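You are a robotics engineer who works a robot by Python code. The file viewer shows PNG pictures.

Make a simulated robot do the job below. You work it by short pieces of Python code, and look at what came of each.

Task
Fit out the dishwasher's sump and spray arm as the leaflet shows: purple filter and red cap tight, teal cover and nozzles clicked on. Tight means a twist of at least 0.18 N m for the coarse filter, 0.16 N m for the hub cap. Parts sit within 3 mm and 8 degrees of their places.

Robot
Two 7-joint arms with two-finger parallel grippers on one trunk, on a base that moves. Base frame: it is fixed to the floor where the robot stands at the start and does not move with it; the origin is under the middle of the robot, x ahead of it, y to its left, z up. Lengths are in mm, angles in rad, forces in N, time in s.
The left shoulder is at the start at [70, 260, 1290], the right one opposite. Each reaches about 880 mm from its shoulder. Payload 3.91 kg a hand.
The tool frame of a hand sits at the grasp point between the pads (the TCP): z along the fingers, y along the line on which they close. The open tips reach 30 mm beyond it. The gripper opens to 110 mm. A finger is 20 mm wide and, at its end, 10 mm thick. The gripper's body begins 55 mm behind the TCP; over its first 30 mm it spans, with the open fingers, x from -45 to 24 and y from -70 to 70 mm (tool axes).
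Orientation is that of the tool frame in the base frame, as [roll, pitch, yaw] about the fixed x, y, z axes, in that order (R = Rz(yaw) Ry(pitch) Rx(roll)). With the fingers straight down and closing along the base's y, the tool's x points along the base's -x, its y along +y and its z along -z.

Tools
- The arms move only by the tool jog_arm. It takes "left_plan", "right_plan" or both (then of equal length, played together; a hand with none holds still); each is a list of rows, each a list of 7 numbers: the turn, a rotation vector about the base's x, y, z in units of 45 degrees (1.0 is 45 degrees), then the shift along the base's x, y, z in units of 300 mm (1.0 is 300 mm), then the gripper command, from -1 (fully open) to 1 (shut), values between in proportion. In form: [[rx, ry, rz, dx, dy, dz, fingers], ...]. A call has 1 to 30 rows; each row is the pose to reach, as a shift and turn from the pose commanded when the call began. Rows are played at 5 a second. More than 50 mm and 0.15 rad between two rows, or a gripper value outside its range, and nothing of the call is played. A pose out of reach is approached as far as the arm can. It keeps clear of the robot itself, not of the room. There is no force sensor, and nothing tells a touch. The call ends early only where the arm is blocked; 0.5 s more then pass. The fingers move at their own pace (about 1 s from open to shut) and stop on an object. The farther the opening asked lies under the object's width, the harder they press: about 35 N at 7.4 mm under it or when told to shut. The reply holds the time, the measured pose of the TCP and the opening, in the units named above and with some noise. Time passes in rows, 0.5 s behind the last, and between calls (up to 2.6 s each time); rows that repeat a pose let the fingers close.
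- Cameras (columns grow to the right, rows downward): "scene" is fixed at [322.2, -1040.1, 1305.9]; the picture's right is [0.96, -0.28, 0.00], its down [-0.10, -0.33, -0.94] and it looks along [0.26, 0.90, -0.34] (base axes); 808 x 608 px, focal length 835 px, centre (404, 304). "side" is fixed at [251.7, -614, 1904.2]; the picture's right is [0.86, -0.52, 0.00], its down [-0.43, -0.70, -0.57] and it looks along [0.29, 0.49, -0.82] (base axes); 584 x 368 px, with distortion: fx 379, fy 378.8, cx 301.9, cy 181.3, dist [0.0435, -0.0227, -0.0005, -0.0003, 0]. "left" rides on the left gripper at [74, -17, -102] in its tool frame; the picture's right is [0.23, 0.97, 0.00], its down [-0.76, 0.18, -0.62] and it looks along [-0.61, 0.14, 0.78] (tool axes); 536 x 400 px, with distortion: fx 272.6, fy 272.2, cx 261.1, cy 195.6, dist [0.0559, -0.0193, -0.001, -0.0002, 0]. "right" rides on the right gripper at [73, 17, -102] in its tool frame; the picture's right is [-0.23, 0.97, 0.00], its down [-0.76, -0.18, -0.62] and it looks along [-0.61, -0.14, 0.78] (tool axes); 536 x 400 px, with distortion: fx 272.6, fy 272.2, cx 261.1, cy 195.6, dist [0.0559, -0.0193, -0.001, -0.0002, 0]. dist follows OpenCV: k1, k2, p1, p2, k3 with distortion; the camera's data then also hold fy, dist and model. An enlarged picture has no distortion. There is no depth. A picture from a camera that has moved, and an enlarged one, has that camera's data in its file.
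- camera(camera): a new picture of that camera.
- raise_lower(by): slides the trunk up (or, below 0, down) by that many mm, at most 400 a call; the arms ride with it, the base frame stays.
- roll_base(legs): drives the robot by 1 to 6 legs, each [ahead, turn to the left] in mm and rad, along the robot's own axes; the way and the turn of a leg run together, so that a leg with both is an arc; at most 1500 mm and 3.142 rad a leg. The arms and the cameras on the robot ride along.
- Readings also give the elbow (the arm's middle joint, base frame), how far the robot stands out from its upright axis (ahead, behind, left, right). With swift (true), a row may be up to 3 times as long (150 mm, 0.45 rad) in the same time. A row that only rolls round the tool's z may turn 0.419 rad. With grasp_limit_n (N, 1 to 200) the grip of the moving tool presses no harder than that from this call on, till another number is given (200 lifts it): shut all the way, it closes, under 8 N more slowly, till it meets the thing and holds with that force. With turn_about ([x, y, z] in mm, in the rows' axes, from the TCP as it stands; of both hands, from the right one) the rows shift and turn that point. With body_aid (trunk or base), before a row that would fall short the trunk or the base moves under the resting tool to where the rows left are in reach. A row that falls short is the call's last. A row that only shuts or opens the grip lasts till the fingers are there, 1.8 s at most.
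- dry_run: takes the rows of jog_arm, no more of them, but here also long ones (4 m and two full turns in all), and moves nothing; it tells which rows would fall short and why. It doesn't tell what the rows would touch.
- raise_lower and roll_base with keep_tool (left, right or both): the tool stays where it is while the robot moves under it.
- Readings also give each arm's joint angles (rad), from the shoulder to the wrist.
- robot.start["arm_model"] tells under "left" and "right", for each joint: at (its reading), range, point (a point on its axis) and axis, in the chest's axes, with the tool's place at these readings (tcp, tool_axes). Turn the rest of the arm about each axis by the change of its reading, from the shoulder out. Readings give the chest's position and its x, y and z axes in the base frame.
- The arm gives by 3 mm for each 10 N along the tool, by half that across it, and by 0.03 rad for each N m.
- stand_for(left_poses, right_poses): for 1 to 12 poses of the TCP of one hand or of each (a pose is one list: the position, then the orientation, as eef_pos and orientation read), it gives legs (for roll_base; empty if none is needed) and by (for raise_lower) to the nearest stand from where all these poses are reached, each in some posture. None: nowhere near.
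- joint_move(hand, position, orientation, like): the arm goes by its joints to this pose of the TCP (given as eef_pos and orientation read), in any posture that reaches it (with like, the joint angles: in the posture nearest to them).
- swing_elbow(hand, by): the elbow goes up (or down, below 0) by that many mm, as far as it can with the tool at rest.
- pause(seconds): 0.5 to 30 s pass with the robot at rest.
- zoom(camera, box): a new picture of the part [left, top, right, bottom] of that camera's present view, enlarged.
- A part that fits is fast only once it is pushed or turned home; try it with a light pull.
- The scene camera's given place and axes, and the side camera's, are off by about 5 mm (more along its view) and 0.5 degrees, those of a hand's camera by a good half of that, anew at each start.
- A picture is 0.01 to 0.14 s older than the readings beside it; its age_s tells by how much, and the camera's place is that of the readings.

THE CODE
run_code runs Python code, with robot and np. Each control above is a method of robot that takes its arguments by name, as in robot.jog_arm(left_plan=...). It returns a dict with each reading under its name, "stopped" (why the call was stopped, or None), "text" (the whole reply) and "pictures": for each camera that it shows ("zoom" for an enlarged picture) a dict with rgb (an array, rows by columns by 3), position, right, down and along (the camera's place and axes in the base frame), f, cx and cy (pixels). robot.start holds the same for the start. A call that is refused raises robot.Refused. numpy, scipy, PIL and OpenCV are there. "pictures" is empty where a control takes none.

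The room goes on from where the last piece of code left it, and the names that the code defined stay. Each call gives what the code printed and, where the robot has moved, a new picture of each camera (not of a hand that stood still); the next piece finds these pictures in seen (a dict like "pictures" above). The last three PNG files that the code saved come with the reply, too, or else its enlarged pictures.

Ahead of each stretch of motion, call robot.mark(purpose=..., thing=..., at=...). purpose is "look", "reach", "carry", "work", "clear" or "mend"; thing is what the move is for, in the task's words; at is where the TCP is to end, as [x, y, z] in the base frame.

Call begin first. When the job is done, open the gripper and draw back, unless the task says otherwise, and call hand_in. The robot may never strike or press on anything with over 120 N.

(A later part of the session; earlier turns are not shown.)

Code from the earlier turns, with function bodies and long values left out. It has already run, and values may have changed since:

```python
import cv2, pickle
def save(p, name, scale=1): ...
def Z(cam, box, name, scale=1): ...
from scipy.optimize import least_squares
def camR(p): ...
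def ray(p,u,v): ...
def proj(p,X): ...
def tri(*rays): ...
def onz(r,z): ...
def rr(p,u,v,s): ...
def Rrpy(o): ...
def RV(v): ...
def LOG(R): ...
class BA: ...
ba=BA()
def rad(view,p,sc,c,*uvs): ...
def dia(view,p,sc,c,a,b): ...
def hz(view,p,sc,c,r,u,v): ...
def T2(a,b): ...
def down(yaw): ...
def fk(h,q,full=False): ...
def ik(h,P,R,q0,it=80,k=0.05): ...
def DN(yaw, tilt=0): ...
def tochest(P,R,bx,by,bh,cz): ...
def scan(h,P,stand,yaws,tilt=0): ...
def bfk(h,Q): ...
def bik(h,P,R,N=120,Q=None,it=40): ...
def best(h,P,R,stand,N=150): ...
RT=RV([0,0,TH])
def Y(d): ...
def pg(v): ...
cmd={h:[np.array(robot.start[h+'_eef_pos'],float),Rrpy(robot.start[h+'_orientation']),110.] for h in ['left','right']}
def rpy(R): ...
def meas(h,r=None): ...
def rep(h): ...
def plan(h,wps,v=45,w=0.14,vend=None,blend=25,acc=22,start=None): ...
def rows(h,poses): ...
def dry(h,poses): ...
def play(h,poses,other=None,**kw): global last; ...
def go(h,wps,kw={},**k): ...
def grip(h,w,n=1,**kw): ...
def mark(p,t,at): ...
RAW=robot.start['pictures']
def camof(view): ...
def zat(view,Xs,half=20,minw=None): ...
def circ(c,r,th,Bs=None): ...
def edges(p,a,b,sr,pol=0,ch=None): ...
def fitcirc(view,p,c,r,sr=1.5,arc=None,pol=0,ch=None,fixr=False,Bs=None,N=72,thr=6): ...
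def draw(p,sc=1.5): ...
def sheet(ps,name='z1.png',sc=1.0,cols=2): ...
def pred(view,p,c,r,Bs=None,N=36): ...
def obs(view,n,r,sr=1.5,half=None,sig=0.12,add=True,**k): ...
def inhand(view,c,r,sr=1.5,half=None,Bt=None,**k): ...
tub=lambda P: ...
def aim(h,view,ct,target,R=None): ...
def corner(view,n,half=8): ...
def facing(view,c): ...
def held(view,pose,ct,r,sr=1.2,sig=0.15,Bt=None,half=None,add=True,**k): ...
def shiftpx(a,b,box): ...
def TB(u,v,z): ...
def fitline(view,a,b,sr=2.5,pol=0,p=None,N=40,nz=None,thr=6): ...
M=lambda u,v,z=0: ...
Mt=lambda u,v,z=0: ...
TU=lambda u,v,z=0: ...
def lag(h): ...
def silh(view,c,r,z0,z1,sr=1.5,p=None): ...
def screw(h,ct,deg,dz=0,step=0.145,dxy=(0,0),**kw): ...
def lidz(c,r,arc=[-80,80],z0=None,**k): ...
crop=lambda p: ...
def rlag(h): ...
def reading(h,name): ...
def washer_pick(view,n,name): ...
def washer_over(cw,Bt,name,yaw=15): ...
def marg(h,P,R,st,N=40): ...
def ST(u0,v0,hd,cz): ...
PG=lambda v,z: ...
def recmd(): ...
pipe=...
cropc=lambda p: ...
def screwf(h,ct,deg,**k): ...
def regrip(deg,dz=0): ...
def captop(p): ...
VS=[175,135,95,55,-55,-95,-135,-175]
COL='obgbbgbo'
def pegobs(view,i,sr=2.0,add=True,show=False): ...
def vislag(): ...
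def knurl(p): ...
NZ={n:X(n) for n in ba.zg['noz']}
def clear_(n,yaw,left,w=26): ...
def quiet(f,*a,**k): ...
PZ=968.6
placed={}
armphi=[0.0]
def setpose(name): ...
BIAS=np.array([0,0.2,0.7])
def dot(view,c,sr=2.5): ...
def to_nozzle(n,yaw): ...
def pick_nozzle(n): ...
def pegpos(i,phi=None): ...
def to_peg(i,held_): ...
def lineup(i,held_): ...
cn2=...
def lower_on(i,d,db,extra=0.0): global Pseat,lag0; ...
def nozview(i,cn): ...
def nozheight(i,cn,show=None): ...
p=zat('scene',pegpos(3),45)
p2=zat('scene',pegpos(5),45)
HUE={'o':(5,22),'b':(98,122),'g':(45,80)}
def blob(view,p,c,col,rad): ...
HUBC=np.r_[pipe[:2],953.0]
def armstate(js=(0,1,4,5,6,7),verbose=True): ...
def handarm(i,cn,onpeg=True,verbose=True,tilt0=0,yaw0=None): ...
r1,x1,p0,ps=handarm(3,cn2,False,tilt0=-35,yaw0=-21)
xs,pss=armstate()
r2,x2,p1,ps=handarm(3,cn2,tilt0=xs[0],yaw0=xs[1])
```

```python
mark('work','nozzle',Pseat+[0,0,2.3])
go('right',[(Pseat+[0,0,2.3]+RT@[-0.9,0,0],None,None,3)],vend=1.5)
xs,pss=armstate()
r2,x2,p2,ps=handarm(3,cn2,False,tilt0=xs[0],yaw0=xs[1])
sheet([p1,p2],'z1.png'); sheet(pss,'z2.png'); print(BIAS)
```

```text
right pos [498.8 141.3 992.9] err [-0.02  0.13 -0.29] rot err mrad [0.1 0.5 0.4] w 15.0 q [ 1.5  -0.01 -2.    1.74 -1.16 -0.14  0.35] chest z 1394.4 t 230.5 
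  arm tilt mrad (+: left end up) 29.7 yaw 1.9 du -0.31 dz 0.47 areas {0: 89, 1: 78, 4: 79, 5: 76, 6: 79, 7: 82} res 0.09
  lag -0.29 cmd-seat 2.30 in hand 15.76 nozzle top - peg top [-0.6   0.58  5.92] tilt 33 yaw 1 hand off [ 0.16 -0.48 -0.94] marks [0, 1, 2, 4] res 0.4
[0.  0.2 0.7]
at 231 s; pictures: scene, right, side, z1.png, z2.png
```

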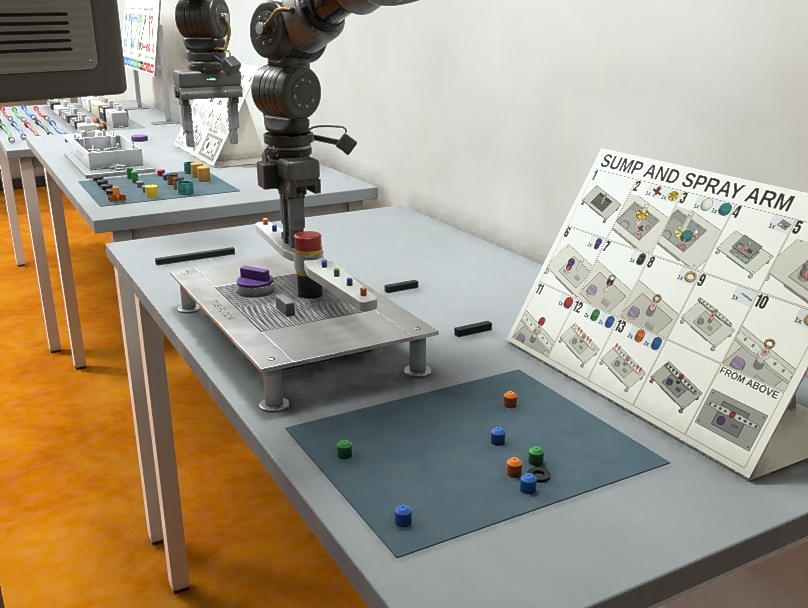

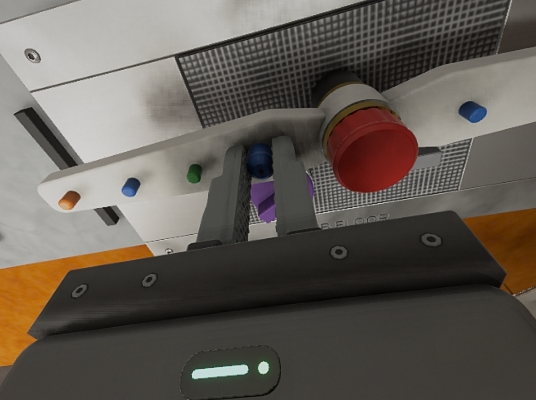

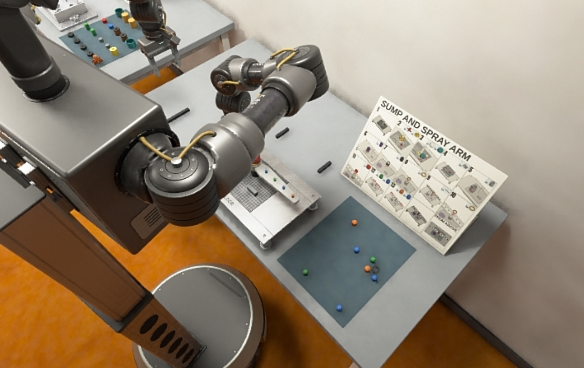

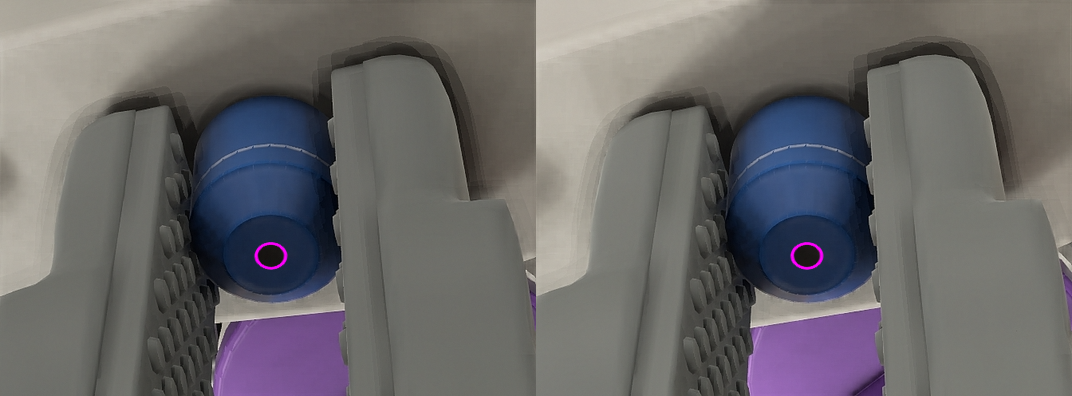

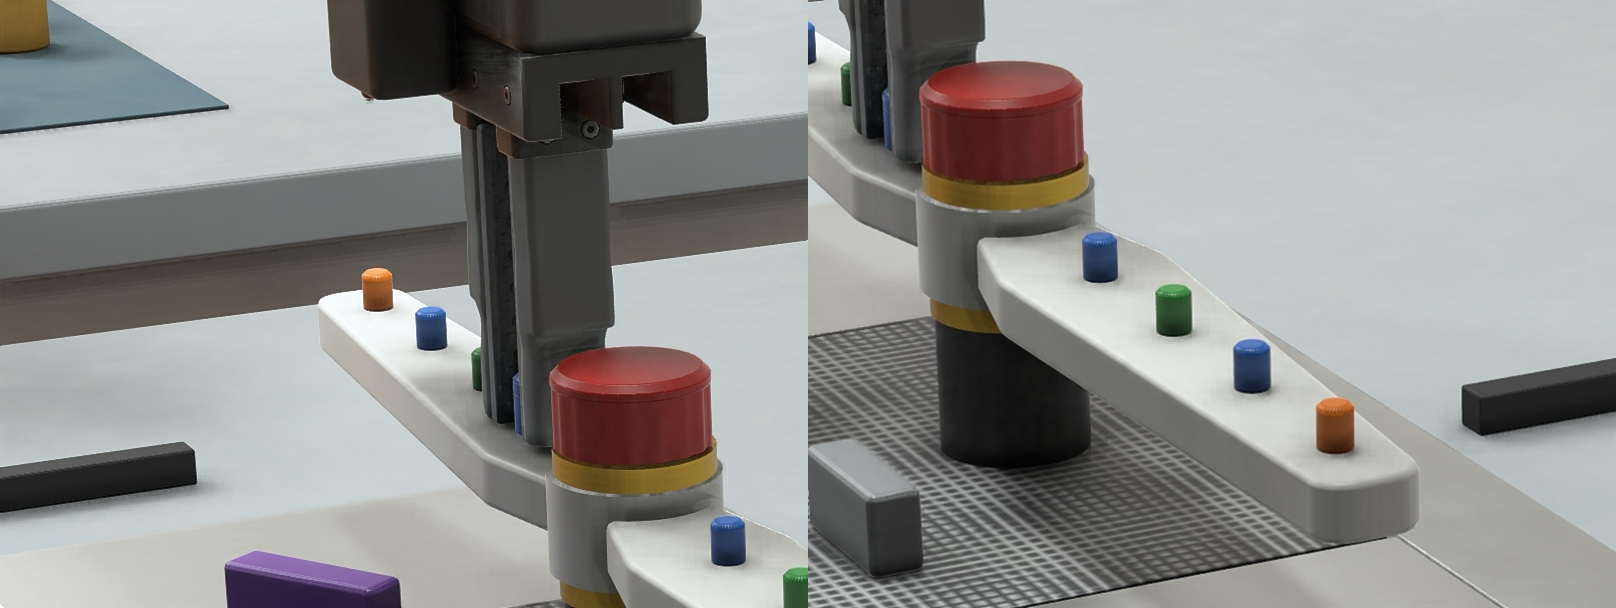

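```python
def let_go(Pn,Rn=None):
    mark('clear','nozzle',Pn)
    pl=plan('right',[(Pn,Rn,None,3)],vend=2); pl=pl+[[pl[-1][0],pl[-1][1],24]]
    return play('right',pl)
let_go(np.r_[cmd['right'][0][:2],Pseat[2]-1.5]); placed[3]=975.3
xs,pss=armstate()
print(to_nozzle('b2',180))
xs,pss=armstate(js=(0,1,2,4,5,6,7)); armphi[0]=xs[1]/1000
R,t=setpose('N'); f,p=dot('N',NZ['b2']); print(f and f['c']-NZ['b2'])
sheet([pss[0],p],'z1.png')
```

```text
right pos [500.  140.8 990.3] err [ 1.18 -0.37  0.91] rot err mrad [ 2.2  1.  -1.6] w 24.0 q [ 1.5  -0.01 -2.    1.73 -1.16 -0.14  0.35] chest z 1394.5 t 231.4 
  arm tilt mrad (+: left end up) -0.2 yaw -3.3 du -0.24 dz -0.03 areas {0: 86, 1: 78, 4: 79, 5: 74, 6: 78, 7: 83} res 0.1
dry 15 every row is in reach
right pos [ 649.7 -288.5  904.7] err [-0.08 -0.54  1.94] rot err mrad [ 3.7 -0.2  0.4] w 26.2 q [ 1.33  1.09 -2.13  1.73 -0.82 -0.22 -0.8 ] chest z 1394.0 t 235.1 
True
  arm tilt mrad (+: left end up) -0.3 yaw -3.2 du -0.26 dz -0.02 areas {0: 86, 1: 78, 2: 73, 4: 78, 5: 75, 6: 77, 7: 83} res 0.13
[0.04 0.11 0.  ]
at 235 s; pictures: scene, right, side, z1.png
```

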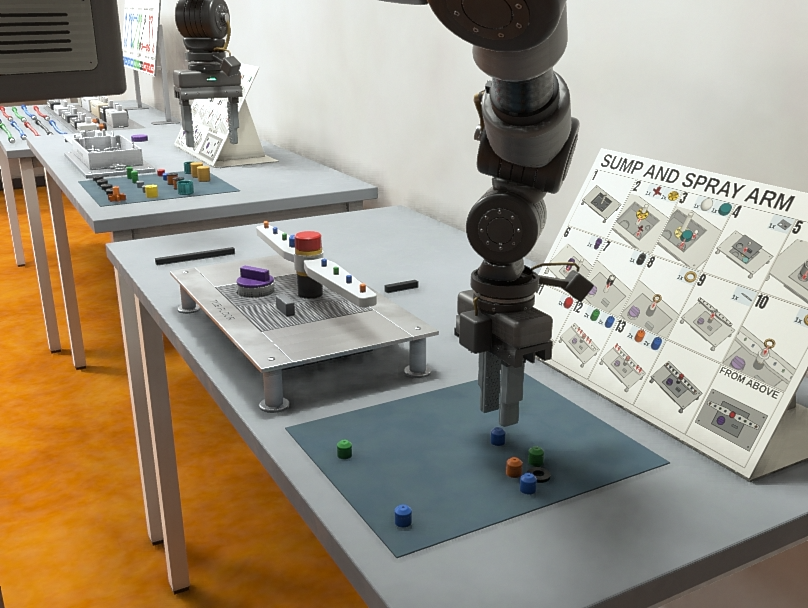

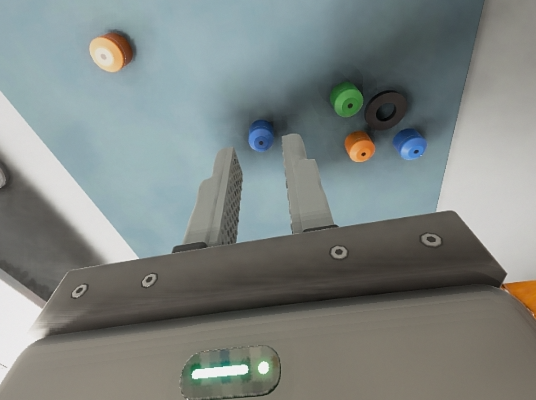

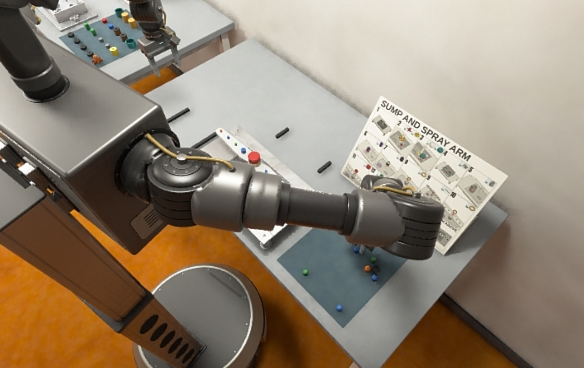

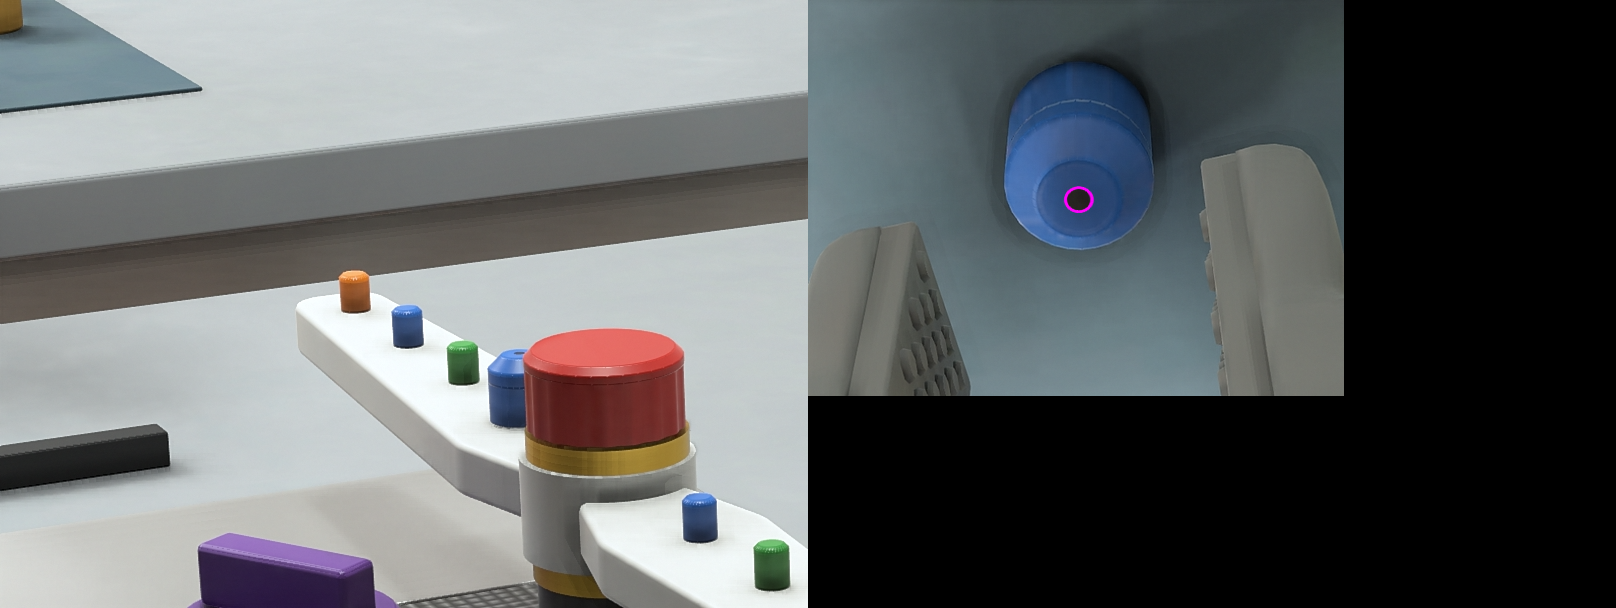

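```python
def topz(j,view='scene'):
    c=pegpos(j)+[0,0,6.7]; p=zat(view,c,15); f=fitcirc(view,p,c,1.39,2.5,pol=1)
    if f is None: return None,p
    o,dd=ba.ray(view,p,*f['uv'],1); s=((c-o)[:2]@dd[:2])/(dd[:2]@dd[:2]); q=o+s*dd
    return (round(q[2],2),round(np.linalg.norm((q-c)[:2]),2),f['inl'],f['r']),p
z,pz=topz(3); print('placed top',z)
hd=pick_nozzle('b2')
if hd is not None and to_peg(4,hd):
    xs,pss=armstate(js=(0,1,2,5,6,7))
    r,x,p0,ps=handarm(4,hd[0],False,tilt0=xs[0],yaw0=xs[1]); d,db,pT,cn2=lineup(4,hd)
    sheet([p0,pz]+ps,'z1.png',0.7,3)
```

```text
placed top (np.float64(975.62), np.float64(0.13), 0.93, np.float64(1.39))
b2 seen off [0.04 0.11 0.  ]
right pos [ 649.5 -288.1  875. ] err [-0.35 -0.33  2.38] rot err mrad [0.9 3.3 1.4] w 24.9 q [ 1.26  1.05 -2.13  1.66 -0.75 -0.21 -0.82] chest z 1394.0 t 236.3 
right pos [ 649.7 -288.2  874.9] err [-0.15 -0.43  2.28] rot err mrad [1.3 1.3 1.4] w 15.1 q [ 1.26  1.05 -2.13  1.66 -0.75 -0.21 -0.82] chest z 1394.0 t 236.9 
in hand [-0.   -0.18 16.51]
dry 16 every row is in reach
right pos [ 524.4   33.2 1009.9] err [ 1.68 -0.09  2.49] rot err mrad [0.2 2.6 1.4] w 15.1 q [ 1.54  0.29 -1.97  2.07 -1.22 -0.21  0.36] chest z 1382.6 t 240.1 
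  arm tilt mrad (+: left end up) -0.1 yaw -3.3 du -0.27 dz -0.06 areas {0: 86, 1: 78, 2: 73, 5: 71, 6: 78, 7: 83} res 0.17
  lag 2.49 cmd-seat 16.51 in hand 16.51 nozzle top - peg top [ 0.33 -0.13 23.97] tilt -0 yaw -3 hand off [-0.4   0.19 -0.07] marks [3, 5, 6, 7] res 1.7
marks [3, 5, 6, 7] res 1.2 arm mrad -3.0 in hand [-0.04 -0.16 16.51] nozzle-peg (tub axes) [ 0.28 -0.12  6.98] by peg foot [ 0.52 -0.13  6.98]
at 240 s; pictures: scene, right, side, z1.png
```

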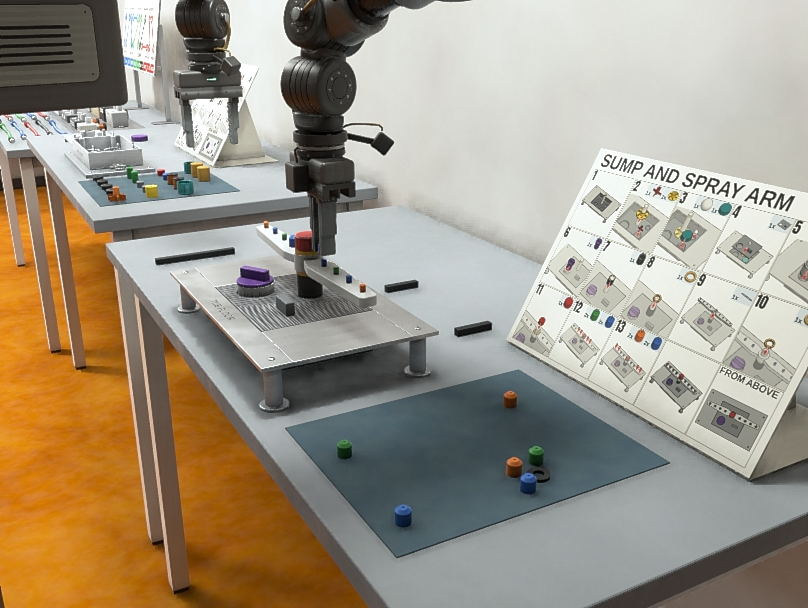

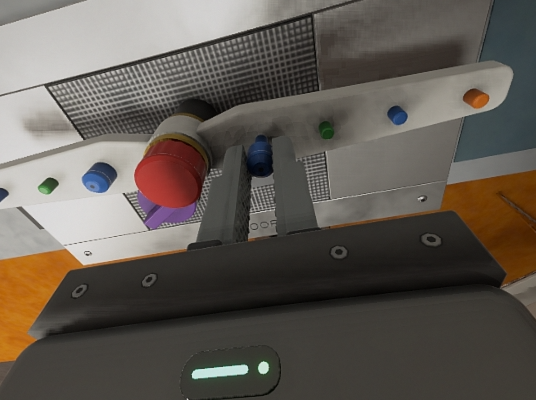

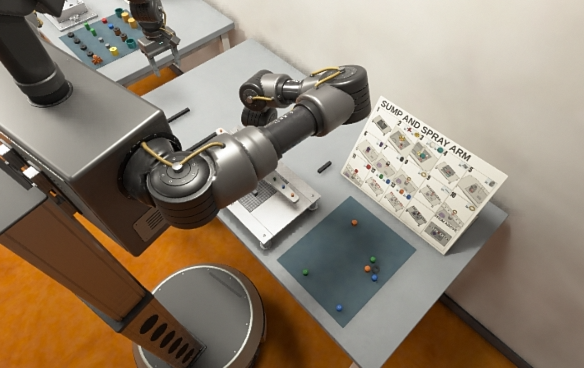

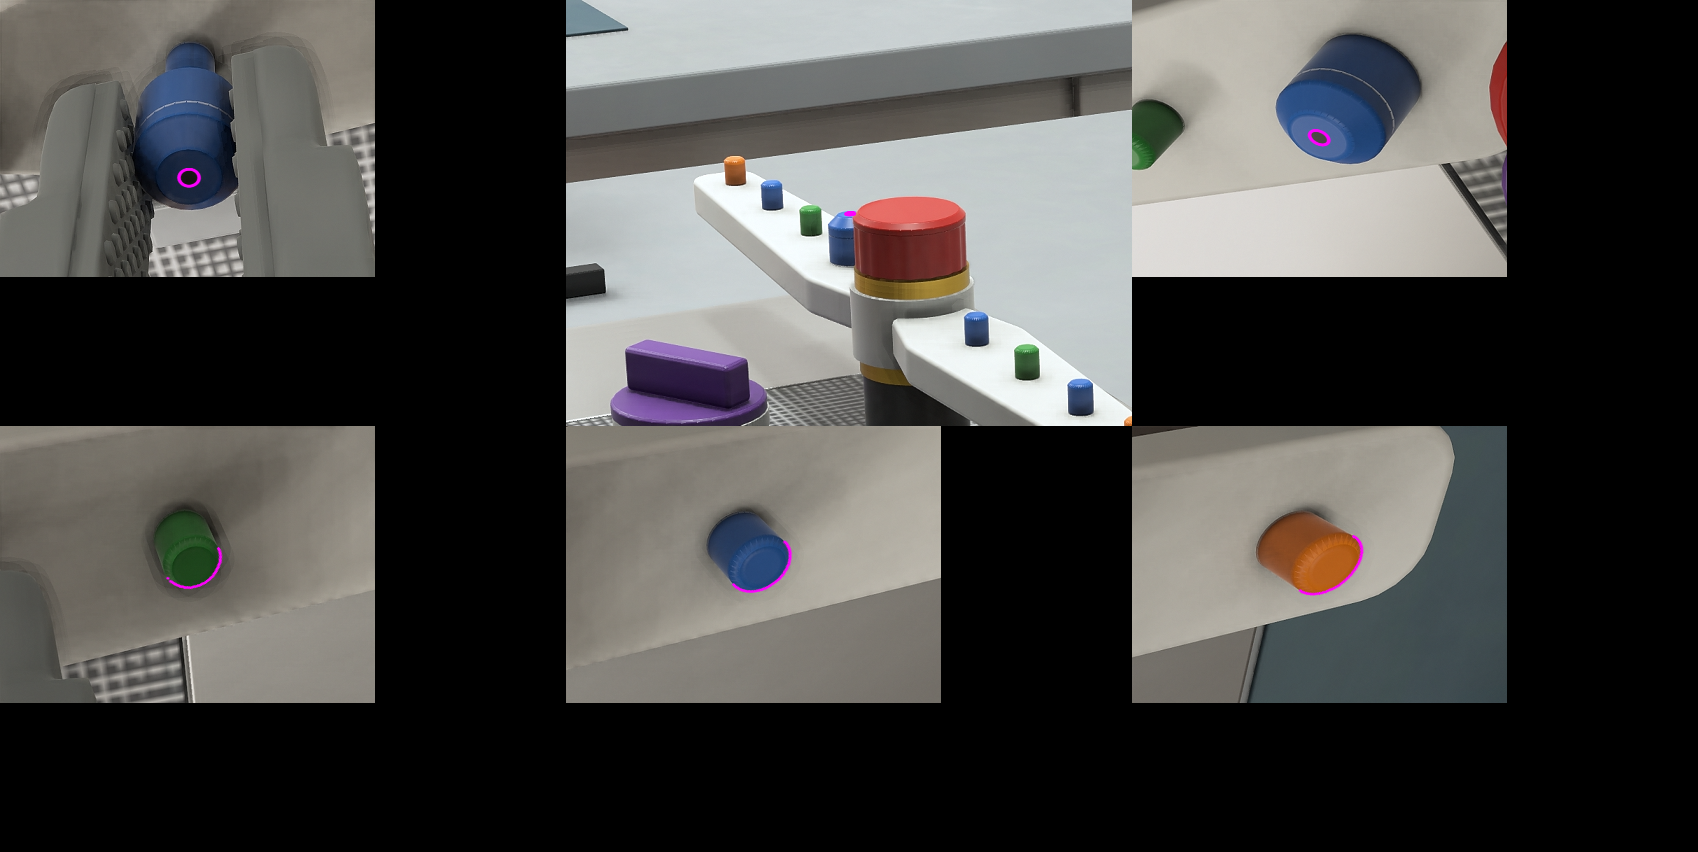

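```python
placed[3]=975.6; RELS=np.array([-0.3,0.0,6.45])
def rocked(th,dz=0):
    Rm=RT@RV([th/1000,0,0])@RT.T; return HUBC+Rm@(Pseat-HUBC)+[0,0,dz],Rm@Rseat
def others(i): return tuple(j for j in range(8) if j not in placed and j!=i and not(j==i-1))
def look(i):
    global xs,pss,rr,p0,ps
    xs,pss=armstate(js=others(i)); rr,x,p0,ps=handarm(i,hd[0],False,tilt0=xs[0],yaw0=xs[1]); return rr
def press_on(i,rel,over,th):
    global Pseat,Rseat
    s=-np.sign(VS[i]); P0=cmd['right'][0].copy(); Rseat=cmd['right'][1].copy(); Pseat=P0-RT@(rel-RELS)
    Pa,Ra=rocked(s*th,1.5); Pb,_=rocked(s*th,-over)
    mark('work','nozzle',Pb)
    return go('right',[(np.r_[Pseat[:2],P0[2]-2.5],None,None,3),(Pseat+[0,0,1.5],None,None,3.5),(Pa,Ra,None,3.5),(Pb,None,None,2)],blend=1,vend=1.5)
press_on(4,r,2.6,36); look(4)
sheet([p0]+ps,'z1.png',0.7,3); sheet(pss,'z2.png')
```

```text
right pos [521.7  31.3 990.9] err [-0.66 -0.73  5.63] rot err mrad [ 3.3 -1.8  4.3] w 15.1 q [ 1.49  0.32 -1.98  2.05 -1.18 -0.28  0.3 ] chest z 1382.3 t 242.5 
  arm tilt mrad (+: left end up) 35.3 yaw 0.5 du -0.20 dz 0.42 areas {0: 89, 1: 77, 2: 74, 5: 74, 6: 78, 7: 83} res 0.14
  lag 5.63 cmd-seat -4.61 in hand 16.50 nozzle top - peg top [-0.38 -0.03  6.29] tilt 37 yaw 1 hand off [0.74 0.14 0.29] marks [3, 5, 6, 7] res 1.4
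at 243 s; pictures: scene, right, side, z1.png, z2.png
```

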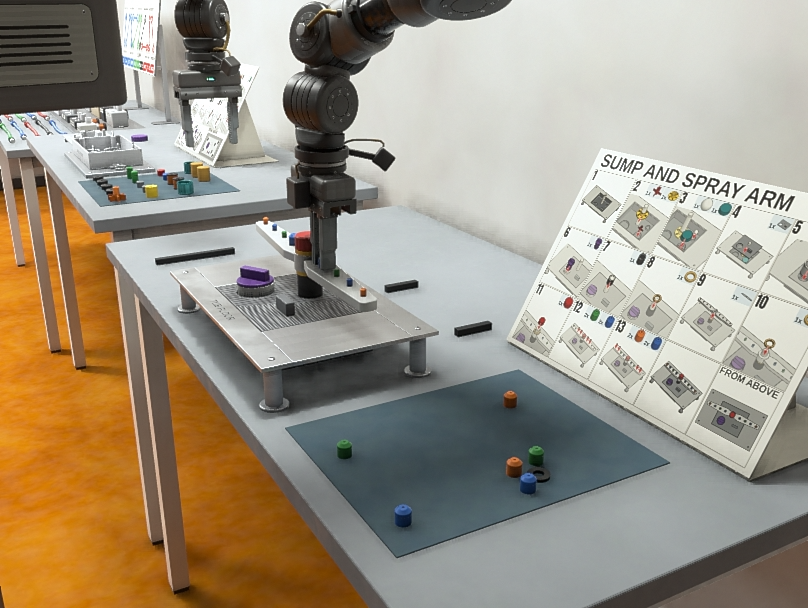

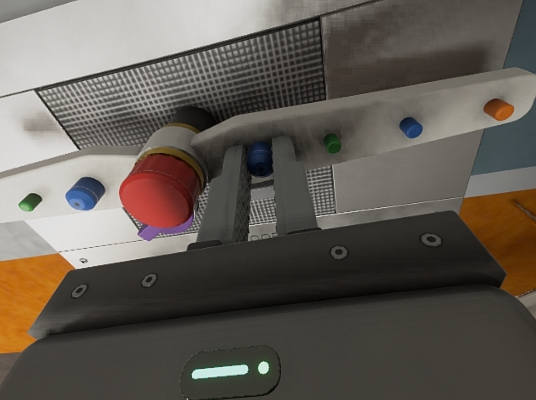

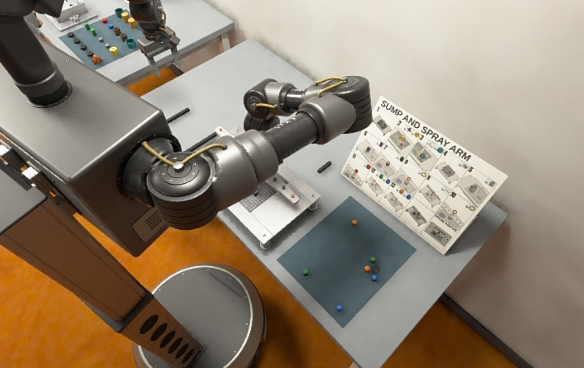

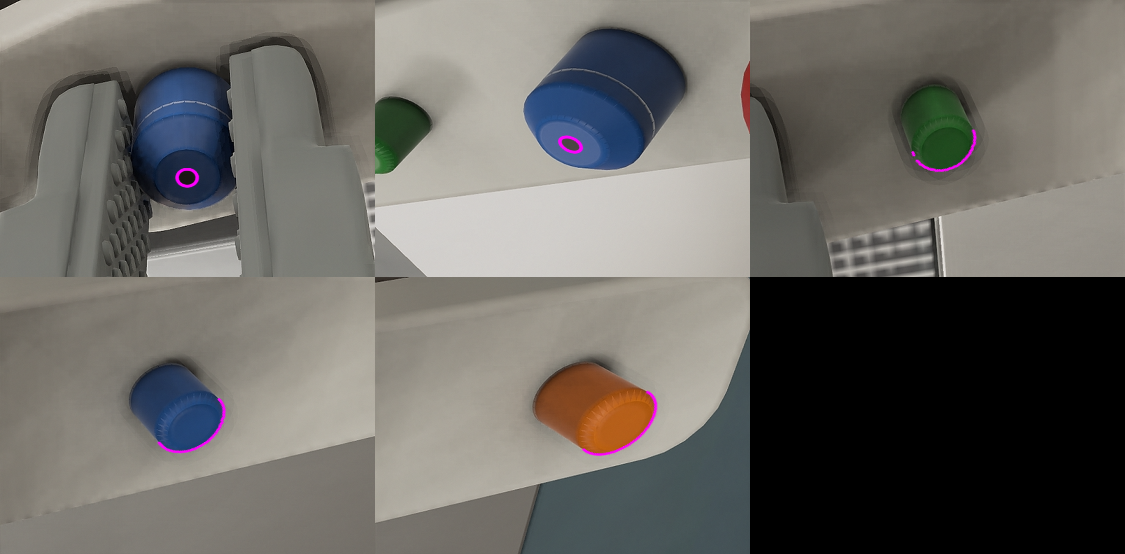

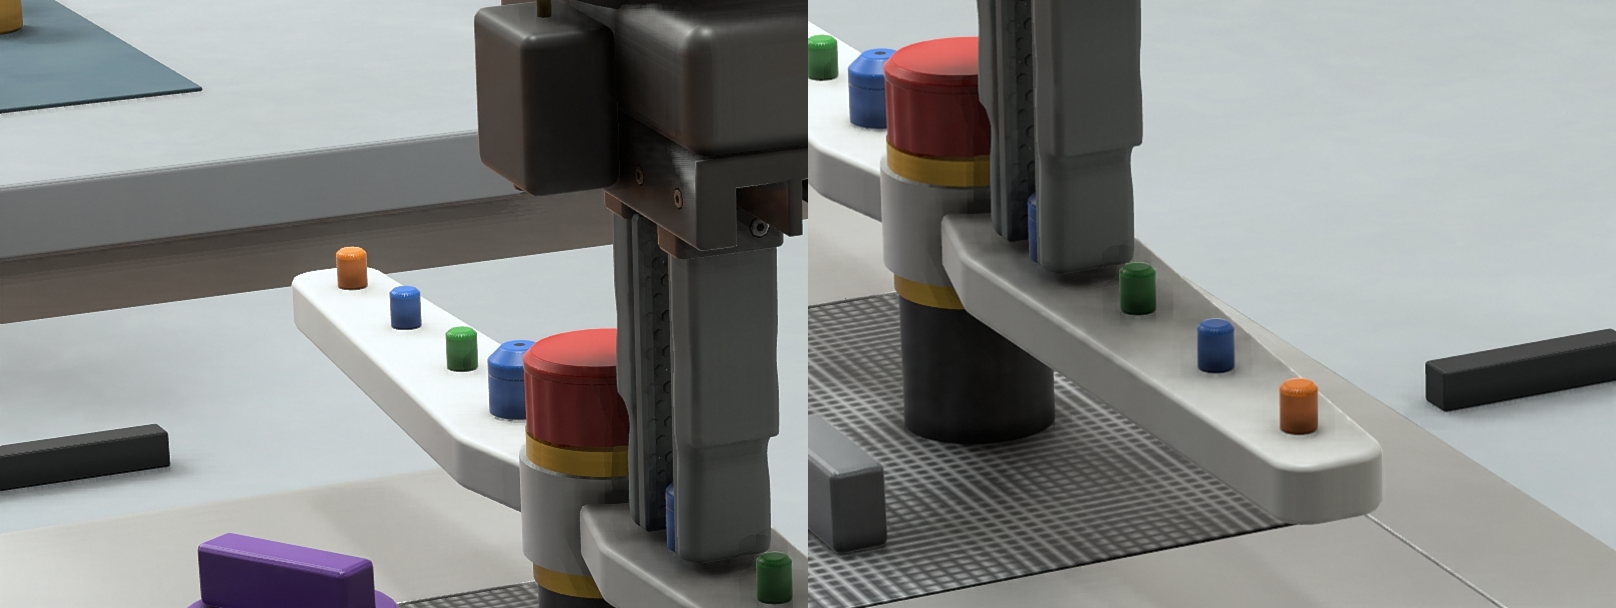

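```python
depth=lambda r:r[2]-1.6*r[0]
def pull(i,up=1.5,th=31):
    global Pseat
    s=np.sign(VS[i]); Pseat=Pseat+RT@[VS[i]*xs[1]/1000,0,0]; Pa,Ra=rocked(s*th,up)
    mark('work','nozzle',Pa)
    return go('right',[(Pa,Ra,None,4)],vend=1.5)
def finish(i):
    global Pseat
    d0=depth(rr); pull(i); d1=depth(look(i)); print('depth pressed %.2f pulled %.2f'%(d0,d1))
    if d1-d0>0.35 or xs[0]*np.sign(VS[i])<20: print('NOT CONFIRMED'); return False
    Pseat=Pseat+RT@[VS[i]*xs[1]/1000,0,0]
    let_go(Pseat,Rseat); placed[i]=975.6; return True
if finish(4):
    pp=p0; to_nozzle('g1',180)
    xs,pss=armstate(js=others(9)); armphi[0]=xs[1]/1000; print([topz(j)[0] for j in placed])
    R,t=setpose('N'); f,p=dot('N',NZ['g1']); print(f and f['c']-NZ['g1'])
    sheet([pss[1],p],'z1.png')
```

```text
right pos [522.4  34.3 993.9] err [ 0.6  -0.12  0.82] rot err mrad [7.3 2.1 0.4] w 15.1 q [ 1.51  0.27 -1.98  2.03 -1.23 -0.23  0.35] chest z 1381.2 t 244.0 
  arm tilt mrad (+: left end up) -31.8 yaw -1.5 du -0.08 dz 0.35 areas {0: 79, 1: 76, 2: 73, 5: 73, 6: 77, 7: 83} res 0.11
  lag 0.82 cmd-seat 3.19 in hand 16.51 nozzle top - peg top [-0.39 -0.08  6.26] tilt -32 yaw -1 hand off [ 0.11  0.01 -0.55] marks [3, 5, 6, 7] res 1.0
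depth pressed 6.90 pulled 6.89
right pos [522.4  32.4 991.8] err [ 0.27 -0.9   1.92] rot err mrad [-0.3  0.4 -1.6] w 23.9 q [ 1.5   0.29 -1.98  2.04 -1.21 -0.25  0.34] chest z 1381.2 t 245.5 
dry 12 every row is in reach
right pos [ 482.6 -265.6  904.5] err [1.47 2.03 1.75] rot err mrad [-3.2  2.4  1.4] w 25.2 q [ 1.15  1.15 -2.12  2.24 -0.84 -0.67 -0.51] chest z 1381.7 t 249.0 
  arm tilt mrad (+: left end up) 2.7 yaw -1.4 du -0.02 dz -0.55 areas {0: 85, 1: 78, 2: 74} res 0.06
[(np.float64(975.49), np.float64(0.02), 1.0, np.float64(1.31)), None]
[-0.36  0.55  0.  ]
at 249 s; pictures: scene, right, side, z1.png
```

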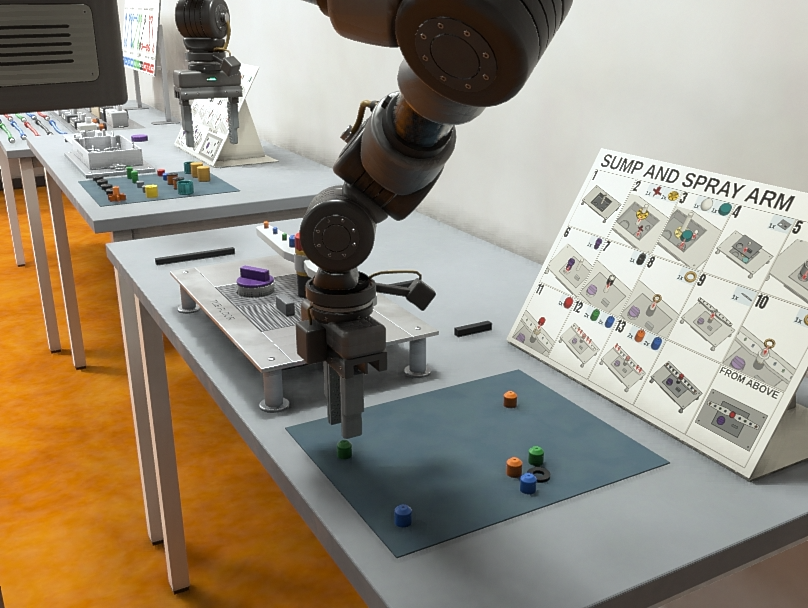

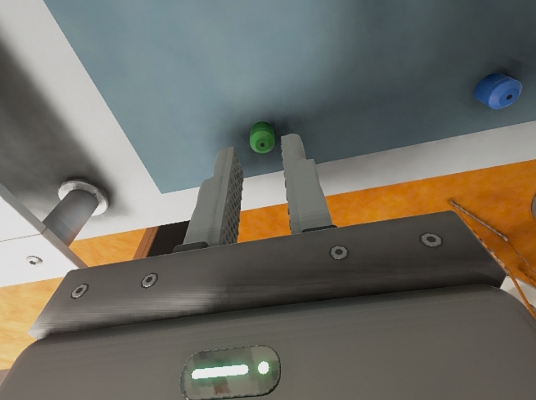

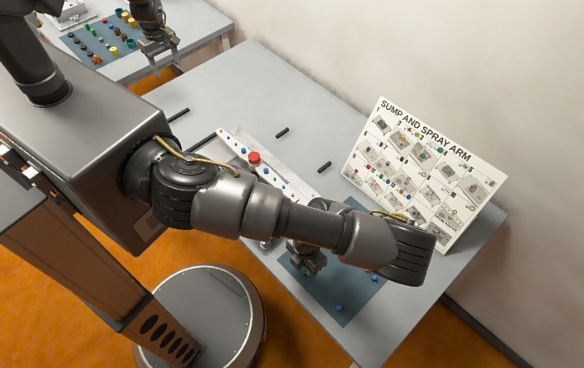

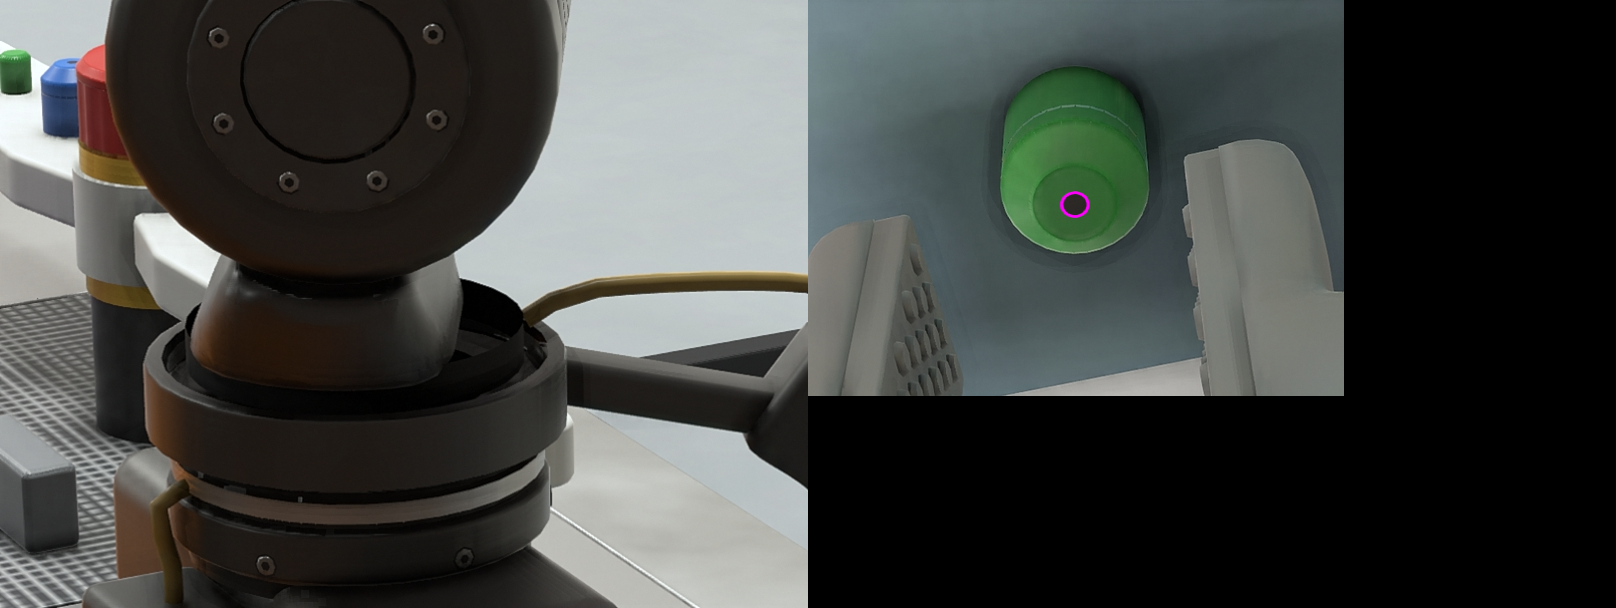

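```python
def armstate(js=(0,1,2,4,5,6,7),verbose=True):
    O=[];ps=[];x0=np.zeros(4)
    for grp in ([j for j in js if j<4],[j for j in js if j>=4]):
        if not grp: continue
        p=zat('scene',np.array([pegpos(j) for j in grp]),28); ps.append(p)
        for j in grp:
            c=pegpos(j,0)-[0,0,5 if j not in placed else 2.2]; b=blob('scene',p,c,COL[j],14)
            if b is not None and (68<b[1]<95 if j not in placed else 245<b[1]<320): O.append((j,c,p,b[0],b[1]))
            elif b is not None and verbose: print('  skip',j,round(b[1]))
    def res(x):
        Rm=RT@RV([x[0]/1000,0,x[1]/1000])@RT.T
        return np.concatenate([(ba.proj('scene',p,HUBC+Rm@(c-HUBC)+RT@[x[2],0,x[3]])[0]-uv)*1150/p['f'] for j,c,p,uv,a in O]+[[(x[2]+0.22)*0.4,(x[3]-0.1)*0.3]])
    so=least_squares(res,x0,loss='soft_l1',f_scale=0.2); x=so.x
    if verbose: print('  arm tilt mrad (+: left end up) %.1f yaw %.1f du %.2f dz %.2f'%tuple(x),'areas',{o[0]:round(o[4]) for o in O},'res',np.abs(so.fun).max().round(2))
    return x,ps
def others(i): return tuple(j for j in (0,1,2,4,5,6,7) if j!=i and j!=i-1)
def fetch(n,i):
    global hd,r
    hd=pick_nozzle(n)
    if hd is None or not to_peg(i,hd): return False
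    r=look(i); d,db,pT,cn2=lineup(i,hd); sheet([pT]+ps,'z1.png',0.7,3); return True
fetch('g1',2)
```

```text
g1 seen off [-0.36  0.55  0.  ]
right pos [ 479.5 -268.3  872.8] err [-0.49 -0.06  0.09] rot err mrad [-3.2  2.4  1.4] w 25.2 q [ 1.06  1.12 -2.12  2.15 -0.74 -0.68 -0.59] chest z 1381.7 t 250.6 
right pos [ 479.5 -268.7  872.7] err [-0.49 -0.46 -0.01] rot err mrad [ 6.7  0.4 -0.6] w 14.9 q [ 1.06  1.13 -2.12  2.15 -0.72 -0.68 -0.61] chest z 1381.7 t 251.4 
in hand [ 1.26  0.1  15.25]
dry 21 every row is in reach
right pos [ 488.2  180.2 1006.3] err [-1.15  0.37  0.15] rot err mrad [ 3.8 -1.7 -1.6] w 14.9 q [ 1.54 -0.1  -1.95  1.66 -1.2  -0.07  0.37] chest z 1381.6 t 255.6 
  arm tilt mrad (+: left end up) 0.5 yaw -0.8 du -0.04 dz -0.15 areas {0: 84, 4: 272, 5: 75, 6: 78, 7: 83} res 0.08
  lag 0.15 cmd-seat 16.26 in hand 15.25 nozzle top - peg top [-0.18  0.51 22.99] tilt 1 yaw -1 hand off [0.34 0.08 0.29] marks [0, 1, 3] res 0.9
marks [0, 1, 3] res 0.7 arm mrad -0.8 in hand [ 1.23  0.08 15.25] nozzle-peg (tub axes) [-0.2   0.46  5.88] by peg foot [0.02 0.39 5.88]
at 256 s; pictures: scene, right, side, z1.png
```

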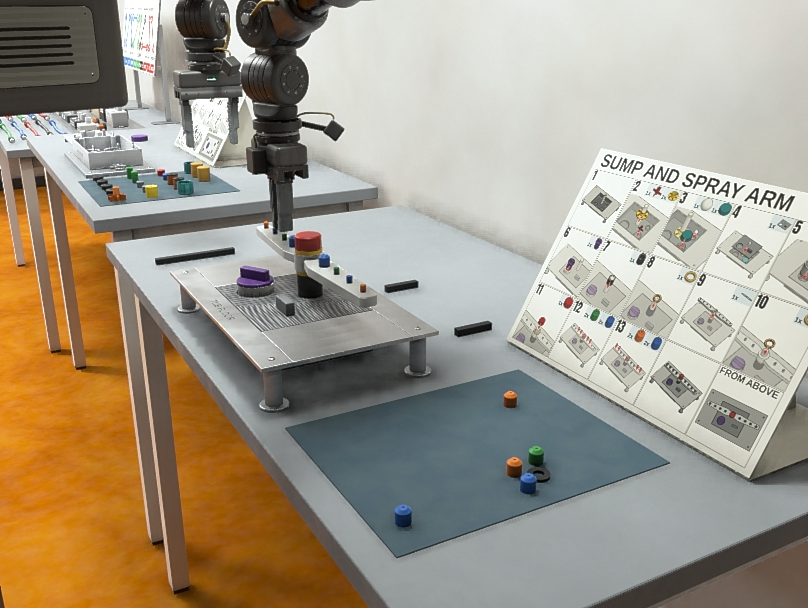

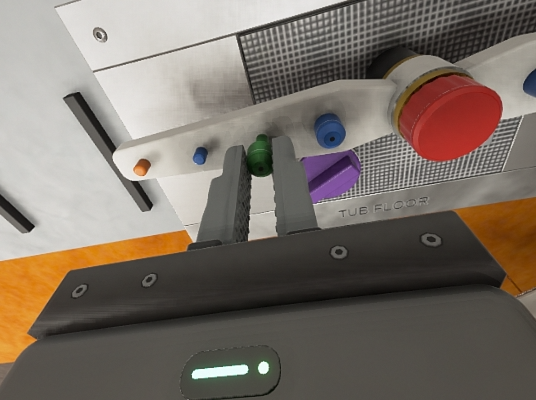

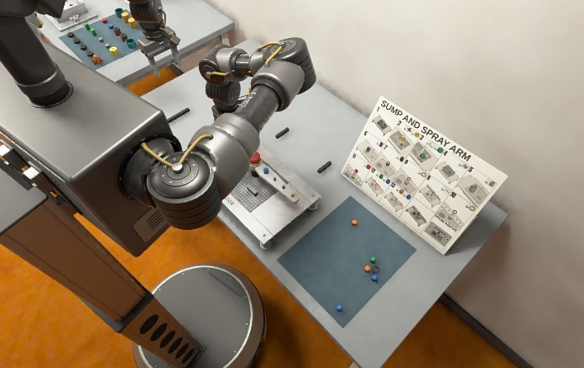

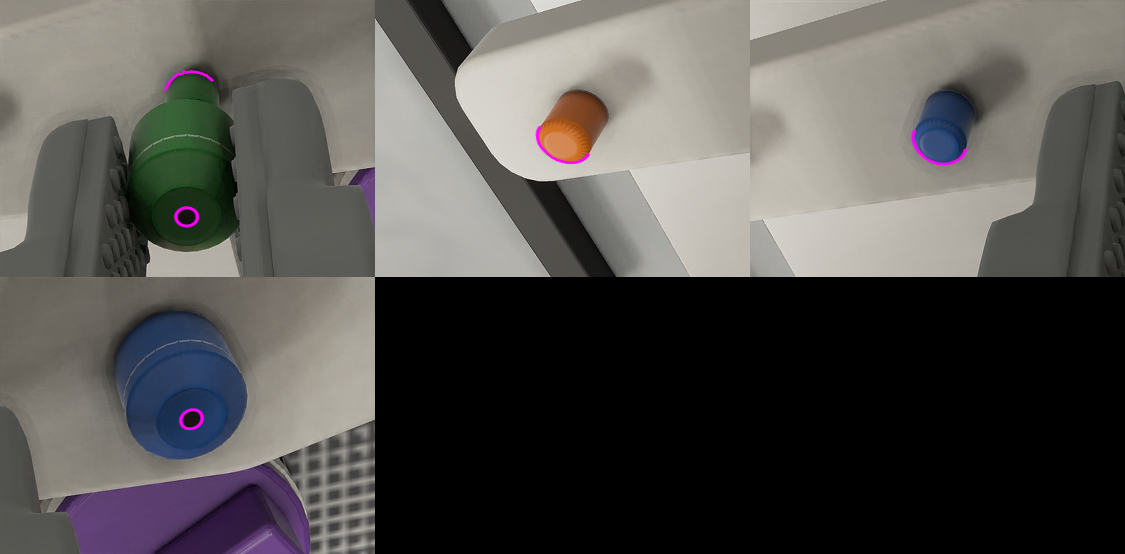

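```python
def refine():
    global hd
    R,t=setpose('N'); c=R@hd[0]+t; ys=[]
    for k in range(3):
        p=zat('N',c,12); f=fitcirc('N',p,c,1.39,2.0,pol=1); ys.append(R.T@(f['c']-t))
    cn=np.mean(ys,0); tc=ba.he('right')[1]; ray=(cn-tc)/(cn-tc)[2]; dz=np.clip(0.75*(-0.075-cn[1])/ray[1],-1.3,1.3)
    hd=(cn+ray*dz,hd[1],None); print('  dot',cn,'->',hd[0])
RELS=np.array([-0.05,0,6.9])
refine(); r=look(2)
press_on(2,r,2.8,39); look(2); print(depth(rr))
sheet([p0]+ps,'z1.png',0.7,3); sheet(pss,'z2.png')
```

```text
dot [ 1.26  0.1  15.25] -> [ 0.72 -0.03 16.1 ]
  arm tilt mrad (+: left end up) 0.5 yaw -0.8 du -0.04 dz -0.15 areas {0: 84, 4: 273, 5: 75, 6: 78, 7: 83} res 0.08
  lag 0.15 cmd-seat 16.26 in hand 16.10 nozzle top - peg top [-0.72  0.64 22.13] tilt 1 yaw -1 hand off [0.34 0.08 0.29] marks [0, 1, 3] res 0.9
right pos [490.1 181.1 988.7] err [0.26 0.37 4.29] rot err mrad [ 0.9 -3.4 -3.7] w 14.9 q [ 1.51 -0.13 -1.98  1.59 -1.21 -0.06  0.35] chest z 1382.2 t 257.9 
  arm tilt mrad (+: left end up) -40.0 yaw -0.9 du -0.12 dz 0.33 areas {0: 80, 4: 267, 5: 74, 6: 77, 7: 83} res 0.07
  lag 4.29 cmd-seat -6.50 in hand 16.10 nozzle top - peg top [-0.06 -0.16  6.96] tilt -40 yaw -2 hand off [-0.25  0.19  0.45] marks [0, 1, 3] res 0.6
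7.065322701798597
at 258 s; pictures: scene, right, side, z1.png, z2.png
```

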